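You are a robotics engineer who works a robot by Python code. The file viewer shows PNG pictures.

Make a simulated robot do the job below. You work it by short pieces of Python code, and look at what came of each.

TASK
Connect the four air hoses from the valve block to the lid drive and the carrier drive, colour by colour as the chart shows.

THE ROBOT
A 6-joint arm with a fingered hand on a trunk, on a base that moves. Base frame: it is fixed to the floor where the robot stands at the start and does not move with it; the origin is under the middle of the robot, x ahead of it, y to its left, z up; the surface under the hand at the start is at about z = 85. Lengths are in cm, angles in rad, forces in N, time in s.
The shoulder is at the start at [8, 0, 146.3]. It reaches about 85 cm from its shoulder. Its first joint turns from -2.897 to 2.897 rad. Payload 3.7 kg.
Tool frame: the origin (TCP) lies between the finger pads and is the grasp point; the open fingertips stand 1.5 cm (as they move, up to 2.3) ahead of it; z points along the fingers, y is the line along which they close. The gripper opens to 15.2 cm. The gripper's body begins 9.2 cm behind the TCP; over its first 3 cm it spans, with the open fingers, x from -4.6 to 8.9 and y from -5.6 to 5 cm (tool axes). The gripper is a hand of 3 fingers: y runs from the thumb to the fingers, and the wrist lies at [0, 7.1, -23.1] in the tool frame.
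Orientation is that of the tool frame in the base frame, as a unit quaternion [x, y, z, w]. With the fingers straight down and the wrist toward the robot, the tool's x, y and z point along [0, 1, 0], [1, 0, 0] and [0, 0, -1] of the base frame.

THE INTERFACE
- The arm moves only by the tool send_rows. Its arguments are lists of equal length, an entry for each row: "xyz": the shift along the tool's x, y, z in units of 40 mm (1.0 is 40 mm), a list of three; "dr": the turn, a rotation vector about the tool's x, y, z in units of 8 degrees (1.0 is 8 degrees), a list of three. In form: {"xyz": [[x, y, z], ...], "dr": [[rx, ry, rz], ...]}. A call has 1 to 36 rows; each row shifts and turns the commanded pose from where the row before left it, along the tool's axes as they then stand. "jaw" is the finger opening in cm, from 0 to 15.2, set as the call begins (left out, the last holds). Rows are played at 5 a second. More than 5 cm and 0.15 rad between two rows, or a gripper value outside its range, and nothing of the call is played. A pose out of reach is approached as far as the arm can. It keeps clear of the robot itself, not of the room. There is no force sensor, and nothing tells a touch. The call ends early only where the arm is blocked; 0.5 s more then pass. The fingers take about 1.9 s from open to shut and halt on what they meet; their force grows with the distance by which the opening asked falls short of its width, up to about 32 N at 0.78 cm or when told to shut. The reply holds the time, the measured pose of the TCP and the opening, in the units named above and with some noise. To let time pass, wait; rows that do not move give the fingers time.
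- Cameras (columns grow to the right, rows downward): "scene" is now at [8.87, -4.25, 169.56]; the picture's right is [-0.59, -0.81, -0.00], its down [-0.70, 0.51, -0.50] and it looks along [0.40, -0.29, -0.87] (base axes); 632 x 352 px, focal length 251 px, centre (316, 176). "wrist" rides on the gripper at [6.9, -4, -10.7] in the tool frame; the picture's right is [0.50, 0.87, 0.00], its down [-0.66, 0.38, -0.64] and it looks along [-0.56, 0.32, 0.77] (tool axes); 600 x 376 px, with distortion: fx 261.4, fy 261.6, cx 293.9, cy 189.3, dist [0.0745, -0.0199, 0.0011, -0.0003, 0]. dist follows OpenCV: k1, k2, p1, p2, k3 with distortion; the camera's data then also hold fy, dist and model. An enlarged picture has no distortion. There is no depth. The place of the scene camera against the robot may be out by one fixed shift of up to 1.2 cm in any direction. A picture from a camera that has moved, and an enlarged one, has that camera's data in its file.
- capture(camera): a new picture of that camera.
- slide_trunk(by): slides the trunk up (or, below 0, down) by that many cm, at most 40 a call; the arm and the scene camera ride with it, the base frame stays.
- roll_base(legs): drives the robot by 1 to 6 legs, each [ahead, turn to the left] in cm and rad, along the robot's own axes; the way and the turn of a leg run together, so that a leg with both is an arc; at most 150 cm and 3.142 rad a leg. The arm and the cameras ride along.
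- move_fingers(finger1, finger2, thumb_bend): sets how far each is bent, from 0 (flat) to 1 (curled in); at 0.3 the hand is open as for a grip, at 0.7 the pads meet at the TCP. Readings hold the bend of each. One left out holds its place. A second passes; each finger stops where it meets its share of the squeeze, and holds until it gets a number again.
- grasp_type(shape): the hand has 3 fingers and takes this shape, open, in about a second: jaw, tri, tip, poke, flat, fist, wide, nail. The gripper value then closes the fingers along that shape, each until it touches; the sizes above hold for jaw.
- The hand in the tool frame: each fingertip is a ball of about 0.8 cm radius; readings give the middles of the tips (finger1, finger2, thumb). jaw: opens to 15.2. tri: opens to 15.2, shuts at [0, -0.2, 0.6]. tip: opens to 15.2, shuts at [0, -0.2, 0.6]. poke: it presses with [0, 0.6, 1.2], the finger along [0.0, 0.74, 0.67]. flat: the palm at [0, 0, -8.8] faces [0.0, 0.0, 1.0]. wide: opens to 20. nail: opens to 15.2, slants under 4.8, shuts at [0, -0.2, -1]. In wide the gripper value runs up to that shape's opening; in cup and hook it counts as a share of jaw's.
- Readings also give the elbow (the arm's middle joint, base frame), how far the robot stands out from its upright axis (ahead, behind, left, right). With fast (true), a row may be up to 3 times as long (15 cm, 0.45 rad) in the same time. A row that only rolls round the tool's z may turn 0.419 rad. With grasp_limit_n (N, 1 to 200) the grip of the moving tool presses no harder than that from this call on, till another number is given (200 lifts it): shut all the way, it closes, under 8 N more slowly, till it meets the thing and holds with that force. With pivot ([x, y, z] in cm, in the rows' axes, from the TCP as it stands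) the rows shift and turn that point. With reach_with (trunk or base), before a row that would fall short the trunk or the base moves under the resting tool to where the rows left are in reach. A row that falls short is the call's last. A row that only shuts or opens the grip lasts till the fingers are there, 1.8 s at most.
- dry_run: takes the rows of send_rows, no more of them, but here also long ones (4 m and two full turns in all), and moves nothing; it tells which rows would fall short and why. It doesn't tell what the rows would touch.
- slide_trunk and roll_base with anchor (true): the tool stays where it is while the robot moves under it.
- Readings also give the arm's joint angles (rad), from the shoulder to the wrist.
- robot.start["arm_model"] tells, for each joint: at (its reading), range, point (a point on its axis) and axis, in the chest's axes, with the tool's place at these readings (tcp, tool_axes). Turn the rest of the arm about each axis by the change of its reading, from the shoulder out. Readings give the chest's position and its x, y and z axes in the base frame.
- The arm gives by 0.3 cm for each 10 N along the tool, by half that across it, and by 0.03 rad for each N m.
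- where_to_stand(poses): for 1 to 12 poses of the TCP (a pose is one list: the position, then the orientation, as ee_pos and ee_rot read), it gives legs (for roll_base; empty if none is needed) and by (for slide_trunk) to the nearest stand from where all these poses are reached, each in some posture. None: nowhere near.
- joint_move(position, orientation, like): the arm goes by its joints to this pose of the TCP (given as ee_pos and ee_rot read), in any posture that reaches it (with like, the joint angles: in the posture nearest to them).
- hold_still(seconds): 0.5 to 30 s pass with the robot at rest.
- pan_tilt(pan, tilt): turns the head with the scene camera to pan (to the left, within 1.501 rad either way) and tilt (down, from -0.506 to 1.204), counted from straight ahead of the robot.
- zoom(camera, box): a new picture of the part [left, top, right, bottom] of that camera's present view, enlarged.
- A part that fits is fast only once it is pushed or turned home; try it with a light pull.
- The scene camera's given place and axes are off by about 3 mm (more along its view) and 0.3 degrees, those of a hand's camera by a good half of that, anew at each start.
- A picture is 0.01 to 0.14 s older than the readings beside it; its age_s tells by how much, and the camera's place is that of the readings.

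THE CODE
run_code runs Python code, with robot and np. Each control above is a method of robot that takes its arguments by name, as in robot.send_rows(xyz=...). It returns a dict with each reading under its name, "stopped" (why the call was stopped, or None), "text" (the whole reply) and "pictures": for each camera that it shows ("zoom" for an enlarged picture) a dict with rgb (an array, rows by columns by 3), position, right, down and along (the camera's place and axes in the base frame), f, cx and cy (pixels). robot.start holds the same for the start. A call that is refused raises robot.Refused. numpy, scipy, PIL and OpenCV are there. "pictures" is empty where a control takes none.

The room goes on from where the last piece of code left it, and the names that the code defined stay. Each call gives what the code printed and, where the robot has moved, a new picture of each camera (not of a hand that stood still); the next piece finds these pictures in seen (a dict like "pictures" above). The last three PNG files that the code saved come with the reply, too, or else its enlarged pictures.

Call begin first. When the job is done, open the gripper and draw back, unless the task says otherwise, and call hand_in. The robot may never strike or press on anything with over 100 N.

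Request:
begin()

```text
The code runs in /workdir/runs/start0.
t: 0.0
ee_pos: [46.05, -38.46, 111.53]
ee_rot: [0.707, 0.707, -0.001, 0.001]
opening: 15.18
shape: jaw
bend: [0.3, 0.3, 0.3]
fingertips: [[7.23, 4.26, 0.67], [-7.3, 4.16, 0.56], [-0.04, -8.37, 0.61]]
joint angles: [0.707, 1.358, 0.0, 0.04, -0.461, -1.929, -0.75]
elbow: [33.77, -22.05, 142.28]
trunk travel left (down, up): [-82.3, 1.7]
robot x, y, heading: [0.25, 0.0, -0.003]
stands out: [59.3, 26.8, 30.4, 47.0]
chest position: [0.1, -0.05, 146.32]
chest axes: [[1.0, 0.0, 0.0], [0.0, 1.0, 0.0001], [0.0, -0.0001, 1.0]]
head pan, tilt: [-0.625, 1.052]
at 0 s; pictures: scene, wrist
```

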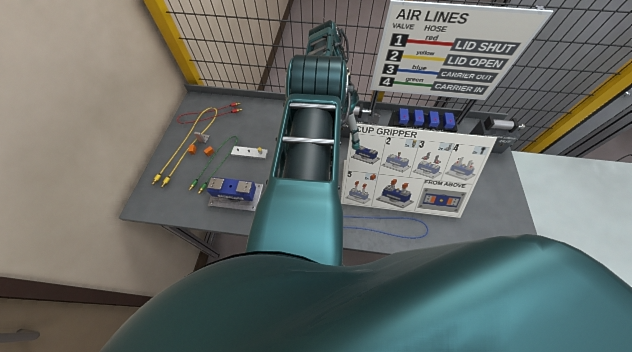

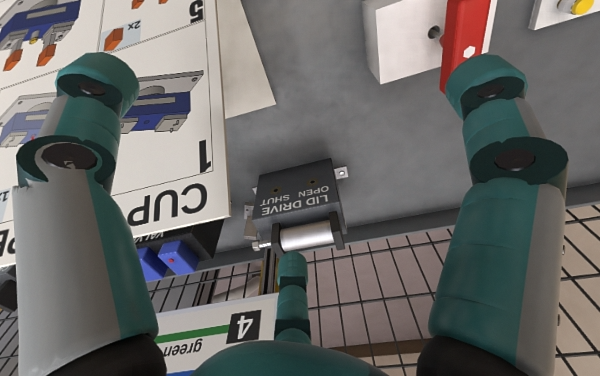

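```python
print(robot.start.keys())
print(robot.start['arm_model'])
from PIL import Image
def save(p,name):
    Image.fromarray(p['rgb']).save(name)
z=robot.zoom(camera='scene',box=[360,0,560,112]); save(z['pictures']['zoom'],'a.png')
print({k:v for k,v in z['pictures']['zoom'].items() if k!='rgb'}, z['pictures']['zoom']['rgb'].shape)
z=robot.zoom(camera='scene',box=[130,90,330,220]); save(z['pictures']['zoom'],'b.png')
z=robot.zoom(camera='scene',box=[330,90,540,250]); save(z['pictures']['zoom'],'c.png')
```

```text
dict_keys(['stopped', 'text', 't', 'ee_pos', 'ee_rot', 'opening', 'shape', 'bend', 'fingertips', 'joint angles', 'elbow', 'trunk travel left (down, up)', 'robot x, y, heading', 'stands out', 'chest position', 'chest axes', 'head pan, tilt', 'pictures', 'arm_model'])
{'at': [0.70633, 1.35804, 0.0, 0.03997, -0.46164, -1.92859, -0.75136], 'range': [[-2.86234, 2.86234], [-1.15192, 2.16421], [0.0, 0.0], [0.03491, 2.56563], [-2.86234, 2.86234], [-2.00713, 0.95993], [-3.00197, 3.00197]], 'point': [[7.99, 0.02, 9.83], [7.99, 0.02, 0.01], [15.61, -6.47, -2.15], [33.94, -22.11, -3.77], [39.76, -27.07, -8.66], [53.09, -38.45, -11.72], [48.59, -38.45, -17.08]], 'axis': [[0.0, -0.0001, -1.0], [-0.649, -0.7608, 0.0001], [0.0, 0.0, 0.0], [-0.649, -0.7608, 0.0001], [0.7495, -0.6394, -0.1718], [-0.5228, -0.7308, 0.4388], [-0.6429, 0.0, -0.766]], 'slides': [False, False, False, False, False, False, False], 'tcp': [46.02, -38.45, -34.78], 'tool_axes': [[0.0, 1.0, 0.0], [1.0, 0.0, -0.0001], [-0.0001, 0.0, -1.0]]}
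{'position': array([  8.87,  -4.25, 169.56]), 'right': array([-5.853e-01, -8.108e-01, -1.000e-04]), 'down': array([-0.7041,  0.5084, -0.4958]), 'along': array([ 0.4021, -0.2902, -0.8684]), 'f': 788.2, 'cx': -136.6, 'cy': 553.1, 'age_s': 0.044} (352, 632, 3)
at 0 s; pictures: a.png, b.png, c.png
```

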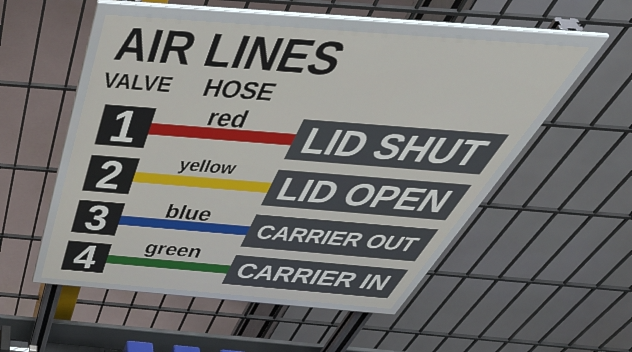

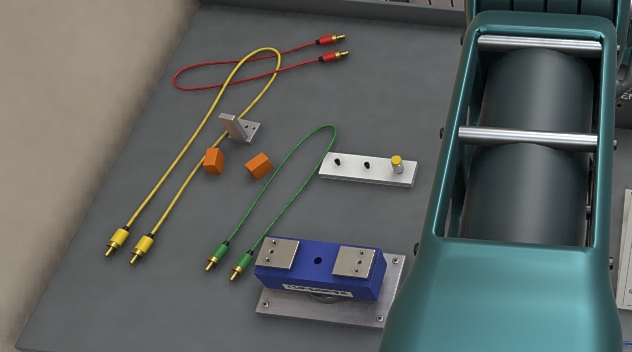

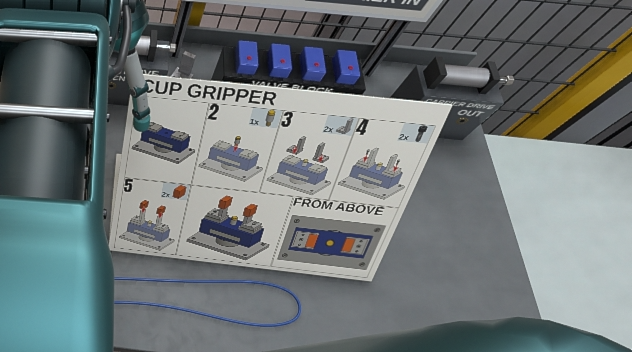

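```python
import cv2
from scipy.spatial.transform import Rotation as Rot
np.set_printoptions(precision=2,suppress=True,linewidth=150)
def ray(p,u,v):
    if 'dist' in p and p['dist'] is not None:
        K=np.array([[p['f'],0,p['cx']],[0,p.get('fy',p['f']),p['cy']],[0,0,1.]])
        x,y=cv2.undistortPoints(np.array([[[u,v]]],float),K,np.array(p['dist'],float)).ravel()
    else:
        x=(u-p['cx'])/p['f']; y=(v-p['cy'])/p['f']
    d=np.array(p['along'])+x*np.array(p['right'])+y*np.array(p['down'])
    return np.array(p['position'],float),d/np.linalg.norm(d)
def onz(p,u,v,z=85):
    o,d=ray(p,u,v); return o+d*(z-o[2])/d[2]
def proj(p,X):
    X=np.array(X,float)-p['position']
    c=np.array([X@p['right'],X@p['down'],X@p['along']])
    if 'dist' in p and p['dist'] is not None:
        K=np.array([[p['f'],0,p['cx']],[0,p.get('fy',p['f']),p['cy']],[0,0,1.]])
        return cv2.projectPoints(c.reshape(1,1,3),np.zeros(3),np.zeros(3),K,np.array(p['dist'],float))[0].ravel()
    return np.array([p['cx']+p['f']*c[0]/c[2],p['cy']+p['f']*c[1]/c[2]])
def tri(obs):
    A=np.zeros((3,3));b=np.zeros(3);rs=[]
    for p,u,v in obs:
        o,d=ray(p,u,v);M=np.eye(3)-np.outer(d,d);A+=M;b+=M@o;rs.append((o,d))
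    X=np.linalg.solve(A,b)
    return X,[float(np.linalg.norm(np.cross(X-o,d))) for o,d in rs]
S0=robot.start['pictures']['scene'];W0=robot.start['pictures']['wrist']
print({k:v for k,v in W0.items() if k!='rgb'})
for n,(u,v) in dict(FL=(119,218),BL=(186,91),BR=(510,140),R2=(535,232),F2=(340,248),red=(237,106),yel=(160,181),grn=(198,186),blue=(428,228),cardFL=(342,203),cardFR=(460,217),fixture=(233,190)).items():
    print(n,onz(S0,u,v))
Image.fromarray(S0['rgb']).resize((1896,1056),Image.LANCZOS).save('a.png')
Image.fromarray(W0['rgb'][::-1,::-1]).resize((1500,940),Image.LANCZOS).save('b.png')
```

```text
{'position': array([ 41.98, -31.67, 122.15]), 'right': array([0.87, 0.5 , 0.  ]), 'down': array([ 0.38, -0.66,  0.64]), 'along': array([ 0.32, -0.56, -0.77]), 'f': 261.4, 'cx': 293.9, 'cy': 189.3, 'fy': 261.6, 'dist': array([ 0.07, -0.02,  0.  , -0.  ,  0.  ]), 'model': 'radial', 'age_s': 0.035}
FL [74.99 34.13 85.  ]
BL [122.87  -9.35  85.  ]
BR [  14.22 -109.28   85.  ]
R2 [-14.12 -80.65  85.  ]
F2 [ 20.91 -22.81  85.  ]
red [ 99.57 -24.72  85.  ]
yel [81.29 17.34 85.  ]
grn [70.7   6.37 85.  ]
blue [  8.41 -51.86  85.  ]
cardFL [ 33.24 -33.56  85.  ]
cardFR [  4.5  -64.15  85.  ]
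fixture [61.39 -3.64 85.  ]
at 0 s; pictures: a.png, b.png
```

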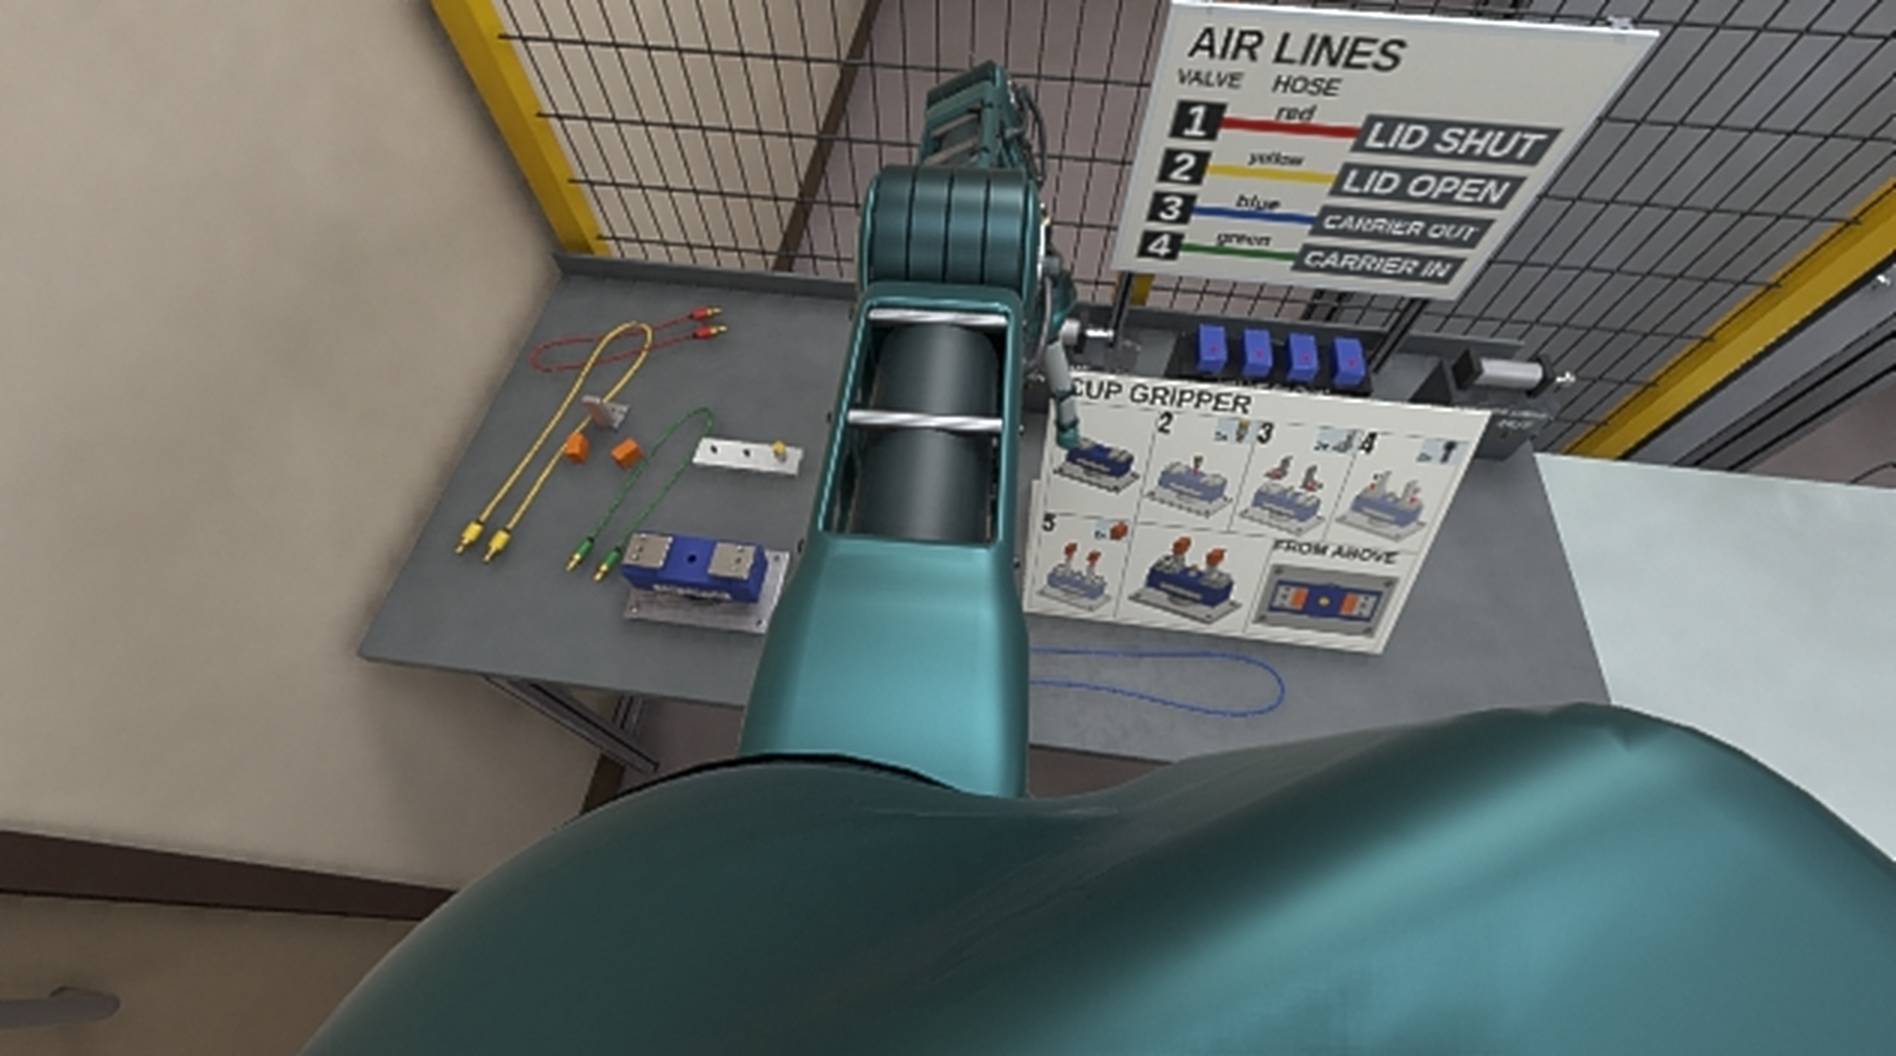

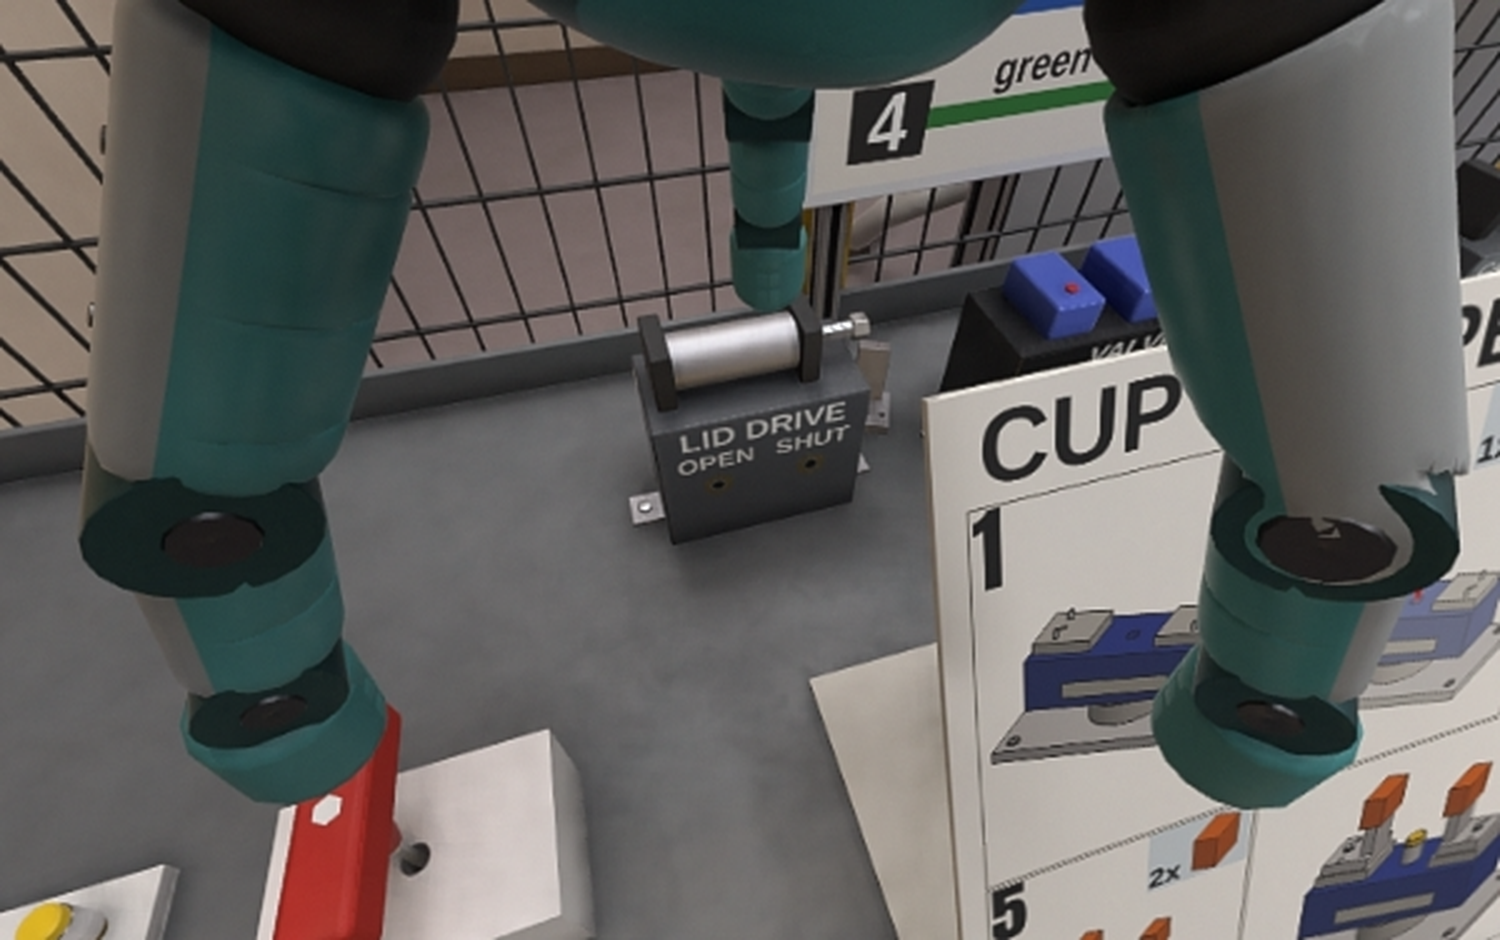

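```python
ims=[]
pics={}
for i,(pan,tilt) in enumerate([(0.3,0.9),(-1.4,0.9),(1.4,0.9),(-0.76,0.55)]):
    r=robot.pan_tilt(pan=pan,tilt=tilt)
    print(r['text'][:60], r['pictures'].keys())
    p=r['pictures'].get('scene') or robot.capture(camera='scene')['pictures']['scene']
    pics['look%d'%i]=p
    ims.append(p['rgb'])
Image.fromarray(np.vstack([np.hstack(ims[:2]),np.hstack(ims[2:])])).save('a.png')
print(r['text'])
```

```text
t: 1.6
ee_pos: [46.05, -38.46, 111.52]
ee_rot: [0.707, 0.707 dict_keys([])
t: 3.8
ee_pos: [46.05, -38.45, 111.53]
ee_rot: [0.707, 0.707 dict_keys([])
t: 6.6
ee_pos: [46.05, -38.45, 111.53]
ee_rot: [0.707, 0.707 dict_keys([])
t: 9.1
ee_pos: [46.05, -38.45, 111.53]
ee_rot: [0.707, 0.707 dict_keys([])
t: 9.1
ee_pos: [46.05, -38.45, 111.53]
ee_rot: [0.707, 0.707, -0.001, 0.001]
opening: 15.18
shape: jaw
bend: [0.3, 0.3, 0.3]
fingertips: [[7.23, 4.26, 0.67], [-7.3, 4.16, 0.56], [-0.04, -8.37, 0.61]]
joint angles: [0.707, 1.358, 0.0, 0.04, -0.461, -1.929, -0.75]
elbow: [33.77, -22.05, 142.28]
trunk travel left (down, up): [-82.3, 1.7]
robot x, y, heading: [0.25, 0.0, -0.003]
stands out: [59.3, 26.8, 30.4, 47.0]
chest position: [0.1, -0.05, 146.32]
chest axes: [[1.0, 0.0, -0.0001], [0.0, 1.0, 0.0001], [0.0001, -0.0001, 1.0]]
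head pan, tilt: [-0.759, 0.552]
at 9 s; pictures: scene, wrist, a.png
```

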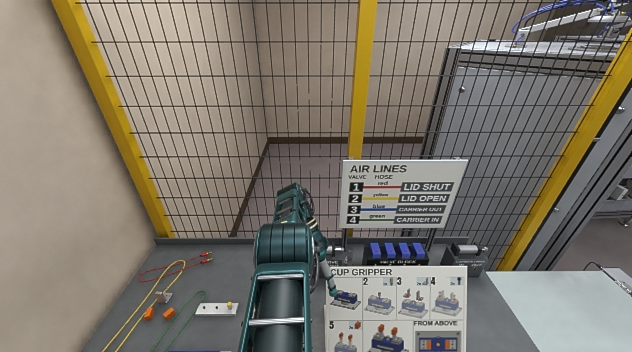

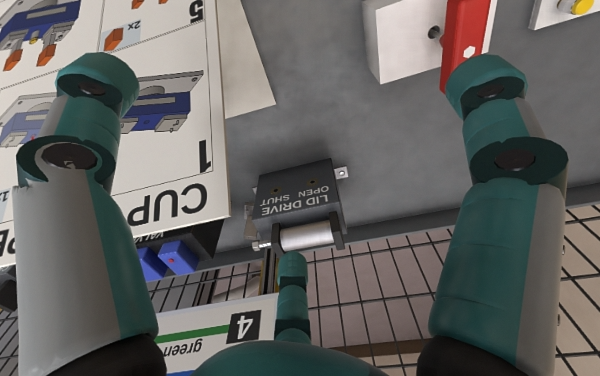

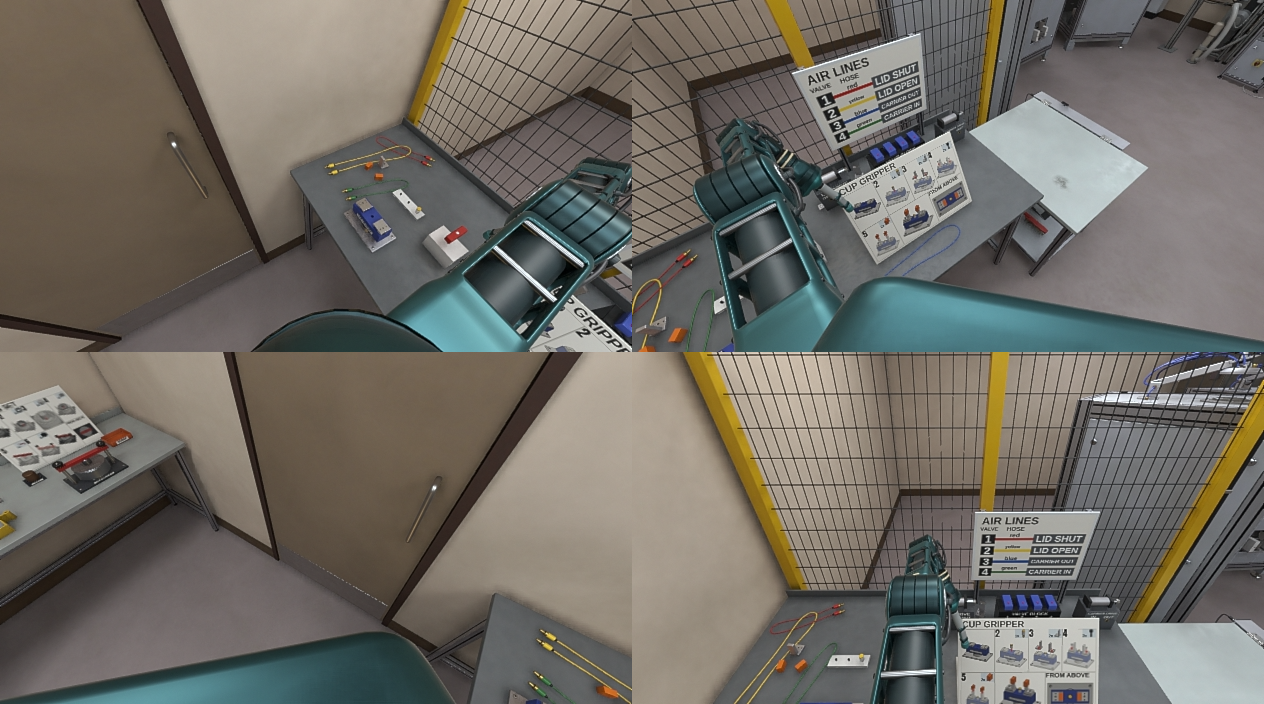

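```python
TH=-0.76
def Rz(t): return np.array([[np.cos(t),-np.sin(t),0],[np.sin(t),np.cos(t),0],[0,0,1.]])
def toB(X): return Rz(TH).T@np.array(X,float)
def fromB(X): return Rz(TH)@np.array(X,float)
S3=pics['look3']
z1=robot.zoom(camera='scene',box=[310,220,500,326])['pictures']['zoom'];save(z1,'a.png')
z2=robot.zoom(camera='wrist',box=[190,130,370,270])['pictures']['zoom'];save(z2,'b.png')
print(z2['rgb'].shape)
for n,(u,v) in dict(FL=(119.5,218.3),BL=(187,92),BR=(511,150),R2=(536,232),F2=(345,248),F3=(248,234),red=(237,106),yel=(160,181),grn=(198,186),blue=(428,228),cardFL=(342,203),cardFR=(460,217),fixture=(233,190)).items():
    print(n,toB(onz(S0,u,v)))
```

```text
(377, 600, 3)
FL [30.76 76.17 85.  ]
BL [94.91 77.13 85.  ]
BR [ 80.25 -68.55  85.  ]
R2 [ 45.37 -68.52  85.  ]
F2 [31.1  -3.78 85.  ]
F3 [31.37 29.56 85.  ]
red [89.2  50.68 85.  ]
yel [46.97 68.57 85.  ]
grn [46.86 53.33 85.  ]
blue [ 41.83 -31.8   85.  ]
cardFL [47.21 -1.43 85.  ]
cardFR [ 47.46 -43.4   85.  ]
fixture [47.   39.66 85.  ]
at 9 s; pictures: a.png, b.png
```

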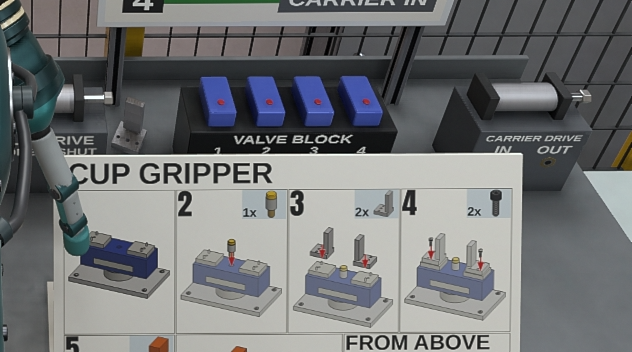

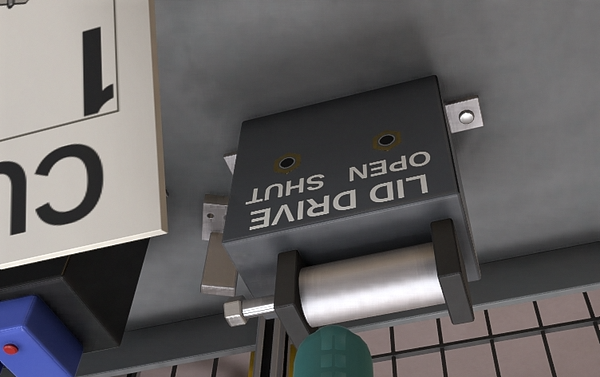

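```python
for n,(u,v) in dict(lidBL=(437,75),lidBR=(241,121)).items(): print(n,toB(onz(z2,u,v)))
X,e=tri([(z2,167,233),(z1,66,155)]);print('cardTL',toB(X),e)
X,e=tri([(z2,224,241),(z1,106,133)]);print('lid top right',toB(X),e)
X,e=tri([(z2,10,349),(z1,217,102)]);print('valve1 dot',toB(X),e)
X,e=tri([(z2,233,314),(z1,108,96)]);print('rod end',toB(X),e)
for n,(u,v) in dict(carBL=(523,190),carBR=(576,190)).items(): print(n,toB(onz(z1,u,v)))
for uv in [(810/2.5,680/2.5)]:
    print('foot',toB(onz(W0,599-uv[0],375-uv[1])))
print(toB(robot.start['ee_pos']))
```

```text
lidBL [77.33  5.1  85.  ]
lidBR [77.21 -7.91 85.  ]
cardTL [ 63.99  -2.19 109.  ] [0.0004996102959974605, 0.0004996102960223673]
lid top right [77.71 -7.9  95.46] [0.12464001688916719, 0.12464001688916194]
valve1 dot [ 79.07 -20.67  99.03] [0.18896301621463515, 0.18896301621464318]
rod end [81.03 -8.35 97.88] [0.19071859338939276, 0.19071859338937233]
carBL [ 77.95 -59.8   85.  ]
carBR [ 77.95 -66.33  85.  ]
foot [65.8  -0.87 85.  ]
[ 59.87   3.85 111.53]
at 9 s; pictures: none, as the robot has not moved
```

```python
AM=robot.start['arm_model']
Q0=np.array(AM['at']);PT=np.array(AM['point']);AX=np.array(AM['axis']);RNG=np.array(AM['range'])
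T0=np.eye(4);T0[:3,3]=AM['tcp'];T0[:3,:3]=np.array(AM['tool_axes']).T
print(T0)
JI=[0,1,3,4,5,6]
def jT(i,dq):
    ax=AX[i]/np.linalg.norm(AX[i]);R=cv2.Rodrigues(ax*dq)[0];T=np.eye(4);T[:3,:3]=R;T[:3,3]=PT[i]-R@PT[i];return T
def fk(q,allp=False):
    T=np.eye(4);pts=[];axs=[]
    for i in JI:
        pts.append(T[:3,:3]@PT[i]+T[:3,3]);axs.append(T[:3,:3]@AX[i])
        T=T@jT(i,q[i]-Q0[i])
    T=T@T0
    return (T,np.array(pts),np.array(axs)) if allp else T
q=np.zeros(7);T,p,a=fk(q,True);print(T);print(p);print(a)
print(robot.where_to_stand.__doc__)
print([m for m in dir(robot) if not m.startswith('_')])
```

```text
[[  0.     1.    -0.    46.02]
 [  1.     0.     0.   -38.45]
 [  0.    -0.    -1.   -34.78]
 [  0.     0.     0.     1.  ]]
[[  0.     0.77   0.64  17.4 ]
 [  1.    -0.    -0.     0.01]
 [ -0.     0.64  -0.77 -82.5 ]
 [  0.     0.     0.     1.  ]]
[[  7.99   0.02   9.83]
 [  7.99   0.02   0.01]
 [ 11.49   0.02 -34.12]
 [  7.99   0.02 -42.5 ]
 [  7.99   0.02 -60.29]
 [  7.99   0.02 -67.29]]
[[ 0. -0. -1.]
 [ 0. -1.  0.]
 [ 0. -1.  0.]
 [ 0. -0. -1.]
 [-0. -1.  0.]
 [ 0. -0. -1.]]
None
['Refused', 'start']
at 9 s; pictures: none, as the robot has not moved
```

```python
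from scipy.optimize import least_squares
from scipy.spatial.transform import Slerp
RB=Rz(TH)
ST={}
def upd(r):
    ST['r']=r
    ST['p']=toB(r['ee_pos']);ST['R']=RB.T@Rot.from_quat(r['ee_rot']).as_matrix()
    ST['q']=np.array(r['joint angles'])
    return r
def sync():
    ST['cp']=ST['p'].copy();ST['cR']=ST['R'].copy()
def show():
    r=ST['r'];x,y,h=r['robot x, y, heading']
    print('t',r['t'],'p',ST['p'],'cmd',ST['cp'],'rot err deg',round(np.degrees(Rot.from_matrix(ST['cR'].T@ST['R']).magnitude()),2),'open',r['opening'],'q',ST['q'],'base',toB([x,y,0])[:2],round(h-TH,3),'chestz',r['chest position'][2],'stopped',r['stopped'])
def rows_to(p0,R0,p1,R1,step=2.5,astep=0.1,nmin=1):
    rv=Rot.from_matrix(R0.T@R1).as_rotvec()
    n=int(max(nmin,np.ceil(np.linalg.norm(p1-p0)/step),np.ceil(np.linalg.norm(rv)/astep)))
    xyz=[];dr=[];R=R0.copy()
    for i in range(n):
        xyz.append((R.T@(p1-p0)/n/4).tolist());dr.append((rv/n/np.radians(8)).tolist())
        R=R@Rot.from_rotvec(rv/n).as_matrix()
    return xyz,dr
def move(p=None,R=None,step=2.5,astep=0.1,dry=False,quiet=False,**kw):
    p=ST['cp'].copy() if p is None else np.array(p,float);R=ST['cR'].copy() if R is None else R
    xyz,dr=rows_to(ST['cp'],ST['cR'],p,R,step,astep)
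    if dry:
        xyz,dr=rows_to(ST['cp'],ST['cR'],p,R,max(step,np.linalg.norm(p-ST['cp'])/35),max(astep,0.1))
        return robot.dry_run(xyz=xyz,dr=dr)['text']
    for i in range(0,len(xyz),36):
        r=upd(robot.send_rows(xyz=xyz[i:i+36],dr=dr[i:i+36],**kw))
        if r['stopped']:
            print('STOPPED',r['stopped']);sync();show();raise RuntimeError('stopped')
    ST['cp']=p;ST['cR']=R
    if not quiet: show()
    return r
def cam(c): return robot.capture(camera=c)['pictures'][c]
def zm(c,box): return robot.zoom(camera=c,box=[float(v) for v in box])['pictures']['zoom']
def Rax(ax,deg): return Rot.from_rotvec(np.radians(deg)*np.array({'x':[1,0,0],'y':[0,1,0],'z':[0,0,1]}[ax],float)).as_matrix()
# hand straight down, tool -x (plug tip) along +a
RD=np.array([[-1,0,0],[0,1,0],[0,0,-1.]]).T
def ik(pB,R,base=None,chz=None,seeds=None,n=12):
    r=ST['r']
    if base is None:
        x,y,h=r['robot x, y, heading'];base=(*toB(r['chest position'])[:2],h-TH)
    if chz is None: chz=r['chest position'][2]
    Rc=Rz(base[2]);pc=Rc.T@(np.array(pB)-np.array([base[0],base[1],chz]));Rt=Rc.T@R
    W=pc+Rt@WT
    out=[]
    d=W-np.array([7.99,0.02,0.01])
    L1=np.hypot(3.5,34.13);L2=np.hypot(3.5,26.17);g1=np.arctan2(3.5,34.13);g2=np.arctan2(3.5,26.17)
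    D=np.linalg.norm(d);c=(D*D-L1*L1-L2*L2)/(2*L1*L2)
    if abs(c)>1: return out
    for sgn in (1,-1):
      for es in (1,-1):
        q1=-np.arctan2(sgn*d[1],sgn*d[0]);rr=sgn*np.hypot(d[0],d[1])
        e=es*np.arccos(c);q4=e+g1+g2
        ph=np.arctan2(rr,-d[2]);q2=ph-np.arctan2(L2*np.sin(e),L1+L2*np.cos(e))-g1
        Ra=Rz(-q1)@Rax('y',-np.degrees(q2+q4))
        M=Ra.T@Rt@RZERO.T
        a,b,cc=Rot.from_matrix(M).as_euler('ZYZ')
        for (a_,b_,c_) in ((a,b,cc),(a+np.pi,-b,cc+np.pi)):
            w=lambda t:(t+np.pi)%(2*np.pi)-np.pi
            q=np.array([q1,q2,0,q4,w(-a_),-b_,w(-c_)])
            if np.all(q>=RNG[:,0]-1e-6) and np.all(q<=RNG[:,1]+1e-6): out.append(q)
    return out
Tz=fk(np.zeros(7));RZERO=Tz[:3,:3];WT=RZERO.T@(np.array([7.99,0.02,-60.29])-Tz[:3,3]);print(WT)
upd(robot.hold_still(seconds=0.5));sync()
print(ik(ST['p'],ST['R']))
print(move(ST['cp']+[-6,0,10],dry=True))
```

```text
[  0.     7.07 -23.06]
[]
would fall short: row 1, 2, 3, 4, 5 (row 1: joint 3 at its end (1 is at the shoulder); short by 2.2 cm and 0.0 rad; no clear posture reaches the last pose from here; with reach_with the robot looks for a place from which the rows are in reach)
fingertips at the last pose, as now bent (base frame): [[45.9, -27.1, 120.9], [45.9, -41.7, 120.9], [33.3, -34.4, 120.9]]
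at 10 s; pictures: scene, wrist
```

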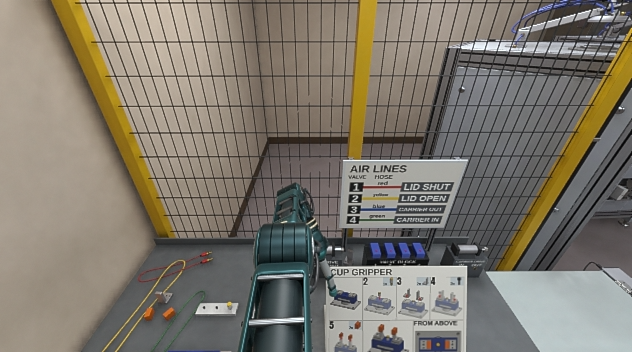

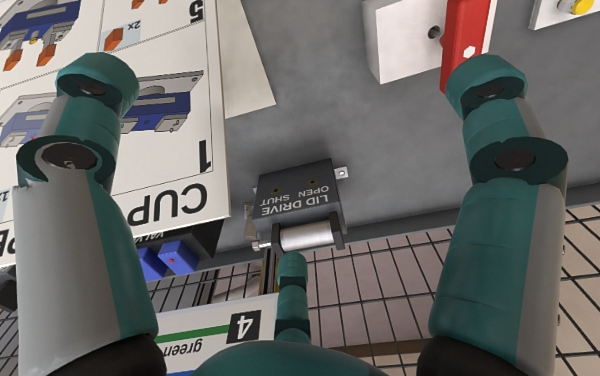

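```python
def basepose():
    r=ST['r'];c=toB(r['chest position']);return (c[0],c[1],r['robot x, y, heading'][2]-TH),c[2]
def fkB(q,base=None,chz=None,allp=False):
    b,z=basepose()
    base=b if base is None else base;chz=z if chz is None else chz
    T,pts,axs=fk(q,True);Rc=Rz(base[2]);o=np.array([base[0],base[1],chz])
    if allp: return Rc@T[:3,3]+o,Rc@T[:3,:3],pts@Rc.T+o
    return Rc@T[:3,3]+o,Rc@T[:3,:3]
print(fkB(ST['q']),ST['p'],ST['R'],basepose())
qq=np.array([0.5,1.0,0,0.9,-0.4,-1.2,0.3]);print(ik(*fkB(qq)))
print(robot.start['chest axes'])
def jpath(q1,n=None):
    q0=ST['q'];p0,R0=fkB(q0);dp=ST['cp']-p0;dR=R0.T@ST['cR']
    n=n or int(np.ceil(np.abs(q1-q0).max()/0.035))
    P=[]
    for s in np.linspace(0,1,n+1):
        p,R=fkB(q0+(q1-q0)*s);P.append((p+dp,R@dR))
    return P
def rows_path(P):
    xyz=[];dr=[]
    for (p0,R0),(p1,R1) in zip(P[:-1],P[1:]):
        xyz.append((R0.T@(p1-p0)/4).tolist());dr.append((Rot.from_matrix(R0.T@R1).as_rotvec()/np.radians(8)).tolist())
    return xyz,dr
def run_path(P,dry=False,quiet=False,**kw):
    xyz,dr=rows_path(P)
    if dry: return robot.dry_run(xyz=xyz[:36],dr=dr[:36])['text']
    for i in range(0,len(xyz),36):
        r=upd(robot.send_rows(xyz=xyz[i:i+36],dr=dr[i:i+36],**kw))
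        if r['stopped']:
            print('STOPPED',r['stopped']);sync();show();raise RuntimeError('stopped')
    ST['cp'],ST['cR']=P[-1][0].copy(),P[-1][1].copy()
    if not quiet: show()
q1=ST['q']+np.array([-0.2,0.25,0,0.05,0,0,0]);P=jpath(q1);print(P[-1]);print(run_path(P,dry=True))
```

```text
(array([ 59.96,   3.66, 111.54]), array([[-0.69,  0.73,  0.  ],
       [ 0.73,  0.69, -0.  ],
       [-0.  ,  0.  , -1.  ]])) [ 59.87   3.85 111.53] [[-0.69  0.72  0.  ]
 [ 0.72  0.69 -0.  ]
 [-0.    0.   -1.  ]] ((np.float64(0.10692967332961809), np.float64(0.03265034397400987), 0.757), np.float64(146.32))
[array([ 0.5,  1. ,  0. ,  0.9, -0.4, -1.2,  0.3])]
[[1.0, 0.0, 0.0], [0.0, 1.0, 0.0001], [0.0, -0.0001, 1.0]]
(array([ 67.06,  16.65, 127.32]), array([[-0.79,  0.54,  0.29],
       [ 0.58,  0.81,  0.07],
       [-0.2 ,  0.22, -0.95]]))
every row is in reach
fingertips at the last pose, as now bent (base frame): [[63.0, -26.3, 126.3], [65.5, -40.4, 129.1], [52.2, -36.1, 124.8]]
at 10 s; pictures: scene, wrist
```

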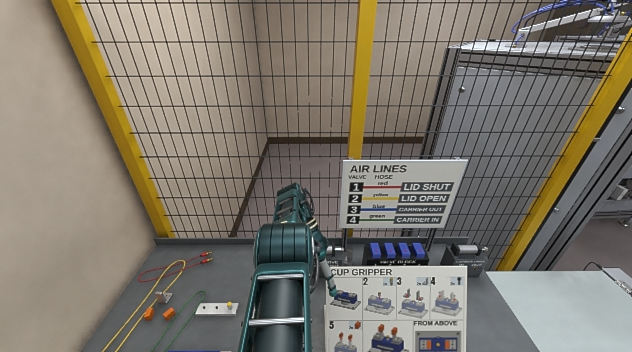

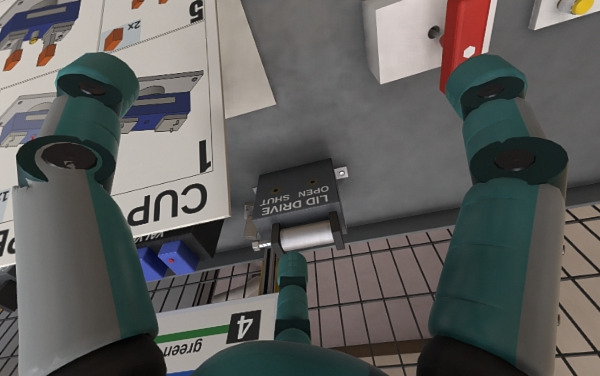

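```python
def basepose():
    r=ST['r'];c=toB(r['chest position']);ax=r['chest axes'][0];return (c[0],c[1],np.arctan2(ax[1],ax[0])-TH),c[2]
_ik=ik
def ik(pB,R,base=None,chz=None):
    b,z=basepose();return _ik(pB,R,b if base is None else base,z if chz is None else chz)
q1=ST['q']+np.array([-0.2,0.25,0,0.05,0,0,0]);P=jpath(q1);run_path(P)
r=robot.pan_tilt(pan=-0.9,tilt=0.9)
```

```text
t 11.6 p [ 67.02  16.59 127.29] cmd [ 67.03  16.67 127.32] rot err deg 0.32 open 15.18 q [ 0.51  1.59  0.    0.14 -0.47 -1.95 -0.77] base [0.18 0.17] 0.757 chestz 146.27 stopped None
at 13 s; pictures: scene, wrist
```

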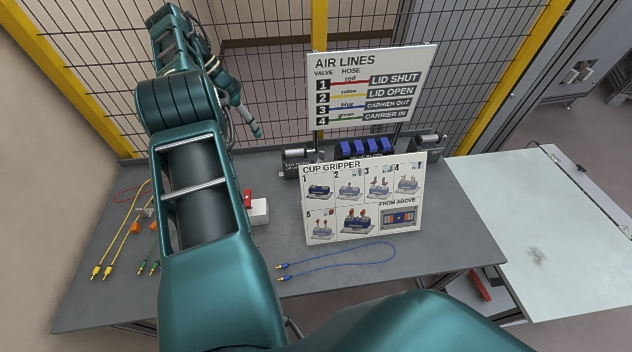

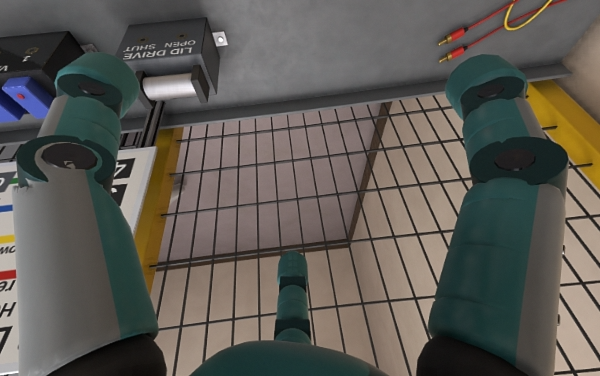

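```python
S4=cam('scene');W4=cam('wrist')
za=zm('scene',[260,245,340,290]);save(za,'a.png')
zb=zm('wrist',[425,15,505,70]);save(zb,'b.png')
zc=zm('wrist',[0,0,240,150]);save(zc,'c.png')
print(toB(S4['position']))
```

```text
[ 10.41   0.92 170.75]
at 13 s; pictures: a.png, b.png, c.png
```

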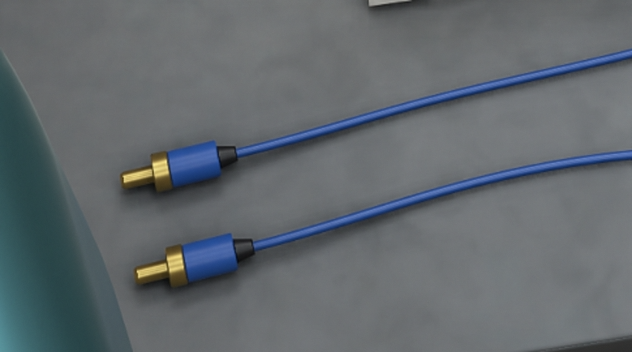

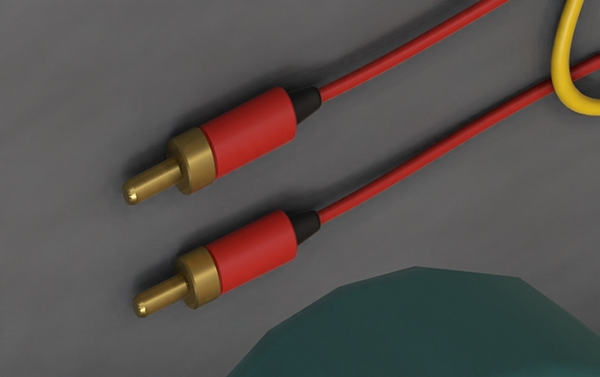

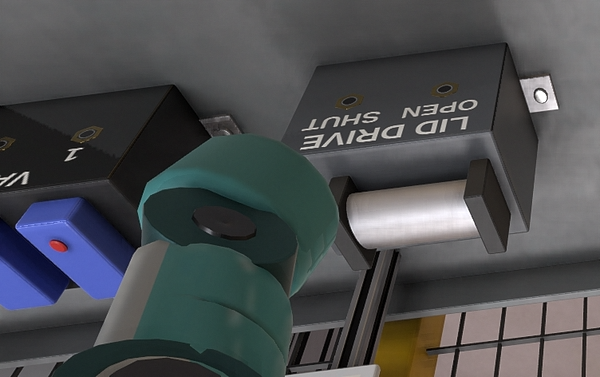

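```python
def onzB(p,u,v,z=85): return toB(onz(p,u,v,z))
def triB(obs):
    X,e=tri(obs);return toB(X),np.round(e,3)
def ona(p,u,v,a):
    o,d=ray(p,u,v);o=toB(o);d=toB(d);return o+d*(a-o[0])/d[0]
def projB(p,X): return proj(p,fromB(X))
for n,uv in dict(tip=(121,180),col0=(156,173),sl0=(169,170),sl1=(219,158),rel=(237,154),top=(190,147),bot=(196,182)).items(): print(n,onzB(za,*uv,85.75))
for n,uv in dict(tip=(126,196),col0=(180,166),sl0=(207,152),sl1=(288,112),rel=(319,96),top=(240,104),bot=(259,158)).items(): print(n,onzB(zb,*uv,85.75))
print('open',triB([(z2,387,140),(zc,444,89)]))
print('shut',triB([(z2,287,162),(zc,349,101)]))
print('BL',triB([(z2,437,75),(zc,505,43)]))
print('BR',triB([(z2,241,121),(zc,317,66)]))
print('TL',triB([(z2,457,192),(zc,491,131)]))
print('vb BL',onzB(zc,174,84))
a=onzB(zc,174,84)[0]
print('v1',ona(zc,86,134,a),'v2',ona(zc,1,144,a),'vb TL',ona(zc,103,177,a))
print(ona(z1,549,161,77.9))
```

```text
tip [40.26 10.53 85.75]
col0 [40.35  9.03 85.75]
sl0 [40.4   8.47 85.75]
sl1 [40.61  6.3  85.75]
rel [40.67  5.52 85.75]
top [41.26  7.51 85.75]
bot [39.72  7.35 85.75]
tip [86.65 47.22 85.75]
col0 [85.96 48.49 85.75]
sl0 [85.65 49.13 85.75]
sl1 [84.79 51.02 85.75]
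rel [84.45 51.73 85.75]
top [84.39 49.52 85.75]
bot [86.01 50.75 85.75]
open (array([76.91,  1.71, 90.75]), array([0.05, 0.05]))
shut (array([76.96, -4.3 , 90.61]), array([0.04, 0.04]))
BL (array([76.88,  5.12, 85.65]), array([0.01, 0.01]))
BR (array([77.16, -7.82, 84.98]), array([0.1, 0.1]))
TL (array([77.19,  5.  , 95.77]), array([0.07, 0.07]))
vb BL [ 77.09 -17.41  85.  ]
v1 [ 77.09 -21.11  90.26] v2 [ 77.09 -26.57  90.17] vb TL [ 77.09 -17.81  95.58]
[ 77.9  -61.16  90.49]
at 13 s; pictures: none, as the robot has not moved
```

```python
def jmove(p,R,like=None):
    kw={} if like is None else dict(like=[float(v) for v in like])
    r=upd(robot.joint_move(position=fromB(p).tolist(),orientation=Rot.from_matrix(RB@R).as_quat().tolist(),**kw))
    ST['cp']=np.array(p,float);ST['cR']=R.copy();show();return r
for q in ([0.4,1.1,0,1.0,-0.47,-1.95,-0.77],[0.4,0.9,0,1.4,-0.47,-1.9,-0.77],[0.3,0.8,0,1.7,-0.47,-1.9,-0.77]):
    p,R,pts=fkB(np.array(q),allp=True);print(p,R[:,2],pts[2],pts[4])
q=np.array([0.4,1.1,0,1.0,-0.47,-1.95,-0.77]);p,R=fkB(q)
r=jmove(p,R,q);print(r['text'])
r=robot.pan_tilt(pan=-0.5,tilt=0.6)
```

```text
[ 69.76  24.74 122.76] [ 0.59  0.22 -0.78] [ 35.76  16.89 133.92] [ 58.55  25.47 144.11]
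[ 69.15  24.48 124.47] [ 0.74  0.28 -0.61] [ 32.86  15.8  127.81] [ 53.31  23.5  142.63]
[ 65.1   29.79 129.1 ] [ 0.8   0.4  -0.44] [ 29.93  17.57 125.01] [ 46.48  25.77 143.88]
t 14.8 p [ 69.68  24.74 122.74] cmd [ 69.76  24.74 122.76] rot err deg 0.27 open 15.18 q [ 0.4   1.11  0.    0.99 -0.47 -1.96 -0.77] base [0.18 0.17] 0.757 chestz 145.58 stopped None
t: 14.8
ee_pos: [67.55, -30.07, 122.74]
ee_rot: [0.557, 0.762, 0.075, 0.321]
opening: 15.18
shape: jaw
bend: [0.3, 0.3, 0.3]
fingertips: [[7.23, 4.26, 0.67], [-7.3, 4.16, 0.56], [-0.04, -8.37, 0.61]]
joint angles: [0.398, 1.115, 0.0, 0.995, -0.471, -1.963, -0.771]
elbow: [37.68, -12.41, 133.8]
trunk travel left (down, up): [-82.3, 1.7]
robot x, y, heading: [0.25, 0.0, -0.003]
stands out: [74.0, 26.8, 30.4, 36.6]
chest position: [0.01, 0.17, 145.58]
chest axes: [[1.0, 0.0, -0.0001], [0.0, 1.0, 0.0], [0.0001, 0.0, 1.0]]
head pan, tilt: [-0.901, 0.899]
at 16 s; pictures: scene, wrist
```

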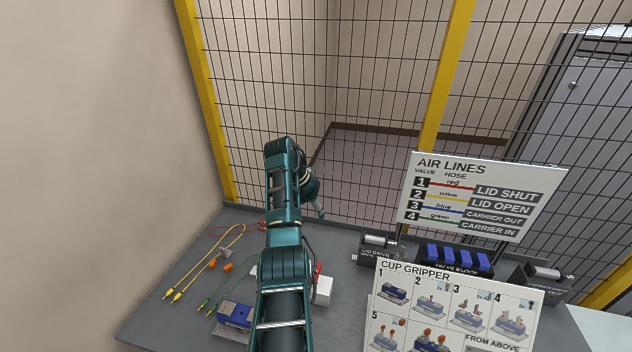

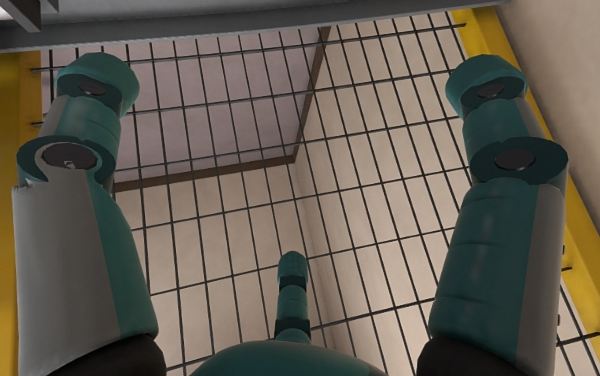

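```python
CAMP=np.array([6.9,-4,-10.7]);CAMD=np.array([-0.56,0.32,0.77])
for q5 in (0,-0.47):
  for q7 in np.arange(-3,3.1,0.5):
    q=np.array([0.4,1.1,0,1.0,q5,-1.9,q7]);p,R=fkB(q);print(q5,q7,p,'cam',p+R@CAMP,R@CAMD)
```

```text
0 -3.0 [ 53.54  25.09 119.8 ] cam [ 63.53  20.06 127.07] [-0.76  0.42 -0.51]
0 -2.5 [ 53.65  29.73 120.15] cam [ 60.17  19.92 126.43] [-0.48  0.77 -0.43]
0 -2.0 [ 55.94  33.72 120.87] cam [ 57.13  21.44 125.96] [-0.06  0.94 -0.34]
0 -1.5 [ 59.85  36.08 121.78] cam [ 55.17  24.24 125.79] [ 0.39  0.89 -0.26]
0 -1.0 [ 64.42  36.23 122.66] cam [ 54.76  27.64 125.95] [ 0.76  0.63 -0.2 ]
0 -0.5 [ 68.53  34.14 123.29] cam [ 56.    30.8  126.41] [ 0.96  0.22 -0.19]
0 0.0 [ 71.18  30.32 123.52] cam [ 58.58  32.95 127.06] [ 0.95 -0.24 -0.23]
0 0.5 [ 71.71  25.7  123.29] cam [ 61.89  33.56 127.73] [ 0.72 -0.63 -0.3 ]
0 1.0 [ 70.    21.41 122.66] cam [ 65.09  32.49 128.26] [ 0.33 -0.86 -0.39]
0 1.5 [ 66.47  18.51 121.78] cam [ 67.42  29.99 128.52] [-0.12 -0.88 -0.48]
0 2.0 [ 61.97  17.71 120.87] cam [ 68.3   26.68 128.45] [-0.52 -0.67 -0.54]
0 2.5 [ 57.62  19.19 120.15] cam [ 67.52  23.37 128.07] [-0.78 -0.29 -0.56]
0 3.0 [ 54.47  22.61 119.8 ] cam [ 65.26  20.87 127.46] [-0.83  0.17 -0.54]
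-0.47 -3.0 [ 55.82  17.09 120.97] cam [ 63.47  13.31 131.23] [-0.58  0.34 -0.75]
-0.47 -2.5 [ 57.08  21.38 119.69] cam [ 60.26  13.62 130.07] [-0.22  0.63 -0.75]
-0.47 -2.0 [ 60.24  24.79 119.38] cam [ 57.77  15.43 128.56] [ 0.21  0.74 -0.65]
-0.47 -1.5 [ 64.52  26.48 120.1 ] cam [ 56.62  18.28 127.06] [ 0.62  0.63 -0.48]
-0.47 -1.0 [ 68.87  26.02 121.69] cam [ 57.07  21.49 125.95] [ 0.91  0.33 -0.27]
-0.47 -0.5 [ 72.24  23.55 123.75] cam [ 59.03  24.26 125.5 ] [ 1.   -0.07 -0.08]
-0.47 0.0 [ 73.79  19.65 125.77] cam [ 62.01  25.92 125.81] [ 0.87 -0.5   0.05]
-0.47 0.5 [ 73.14  15.29 127.27] cam [ 65.28  26.07 126.82] [ 0.56 -0.83  0.08]
-0.47 1.0 [ 70.46  11.53 127.88] cam [ 68.04  24.65 128.26] [ 0.14 -1.    0.  ]
-0.47 1.5 [ 66.4    9.3  127.44] cam [ 69.62  22.03 129.8 ] [-0.29 -0.95 -0.15]
-0.47 2.0 [ 61.95   9.13 126.07] cam [ 69.63  18.85 131.05] [-0.62 -0.7  -0.36]
-0.47 2.5 [ 58.21  11.08 124.09] cam [ 68.06  15.87 131.71] [-0.77 -0.32 -0.56]
-0.47 3.0 [ 56.09  14.66 122.  ] cam [ 65.31  13.84 131.62] [-0.71  0.11 -0.7 ]
at 16 s; pictures: none, as the robot has not moved
```

```python
def gq(q):
    run_path(jpath(np.array(q,float)))
def upright(p,scale=2):
    # rotate picture so that world up is up
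    im=Image.fromarray(p['rgb']);im=im.resize((im.width*scale,im.height*scale),Image.LANCZOS)
    ang=np.degrees(np.arctan2(p['right'][2],-p['down'][2]))
    return im.rotate(ang,expand=True,resample=Image.BICUBIC)
gq([0.4,1.1,0,1.0,0,-1.9,1.2]);W5=cam('wrist');upright(W5).save('a.png')
gq([0.4,1.1,0,1.0,0,-1.9,2.5]);W6=cam('wrist');upright(W6).save('b.png')
```

```text
t 28.4 p [ 68.75  20.03 122.26] cmd [ 68.92  19.87 122.32] rot err deg 0.24 open 15.18 q [ 0.4   1.1   0.    1.01 -0.   -1.91  1.2 ] base [0.18 0.17] 0.757 chestz 145.58 stopped None
t 36.9 p [ 57.85  18.85 120.04] cmd [ 57.89  18.99 120.13] rot err deg 0.26 open 15.18 q [ 0.4  1.1  0.   1.   0.  -1.9  2.5] base [0.18 0.17] 0.757 chestz 145.58 stopped None
at 37 s; pictures: scene, wrist, a.png, b.png
```

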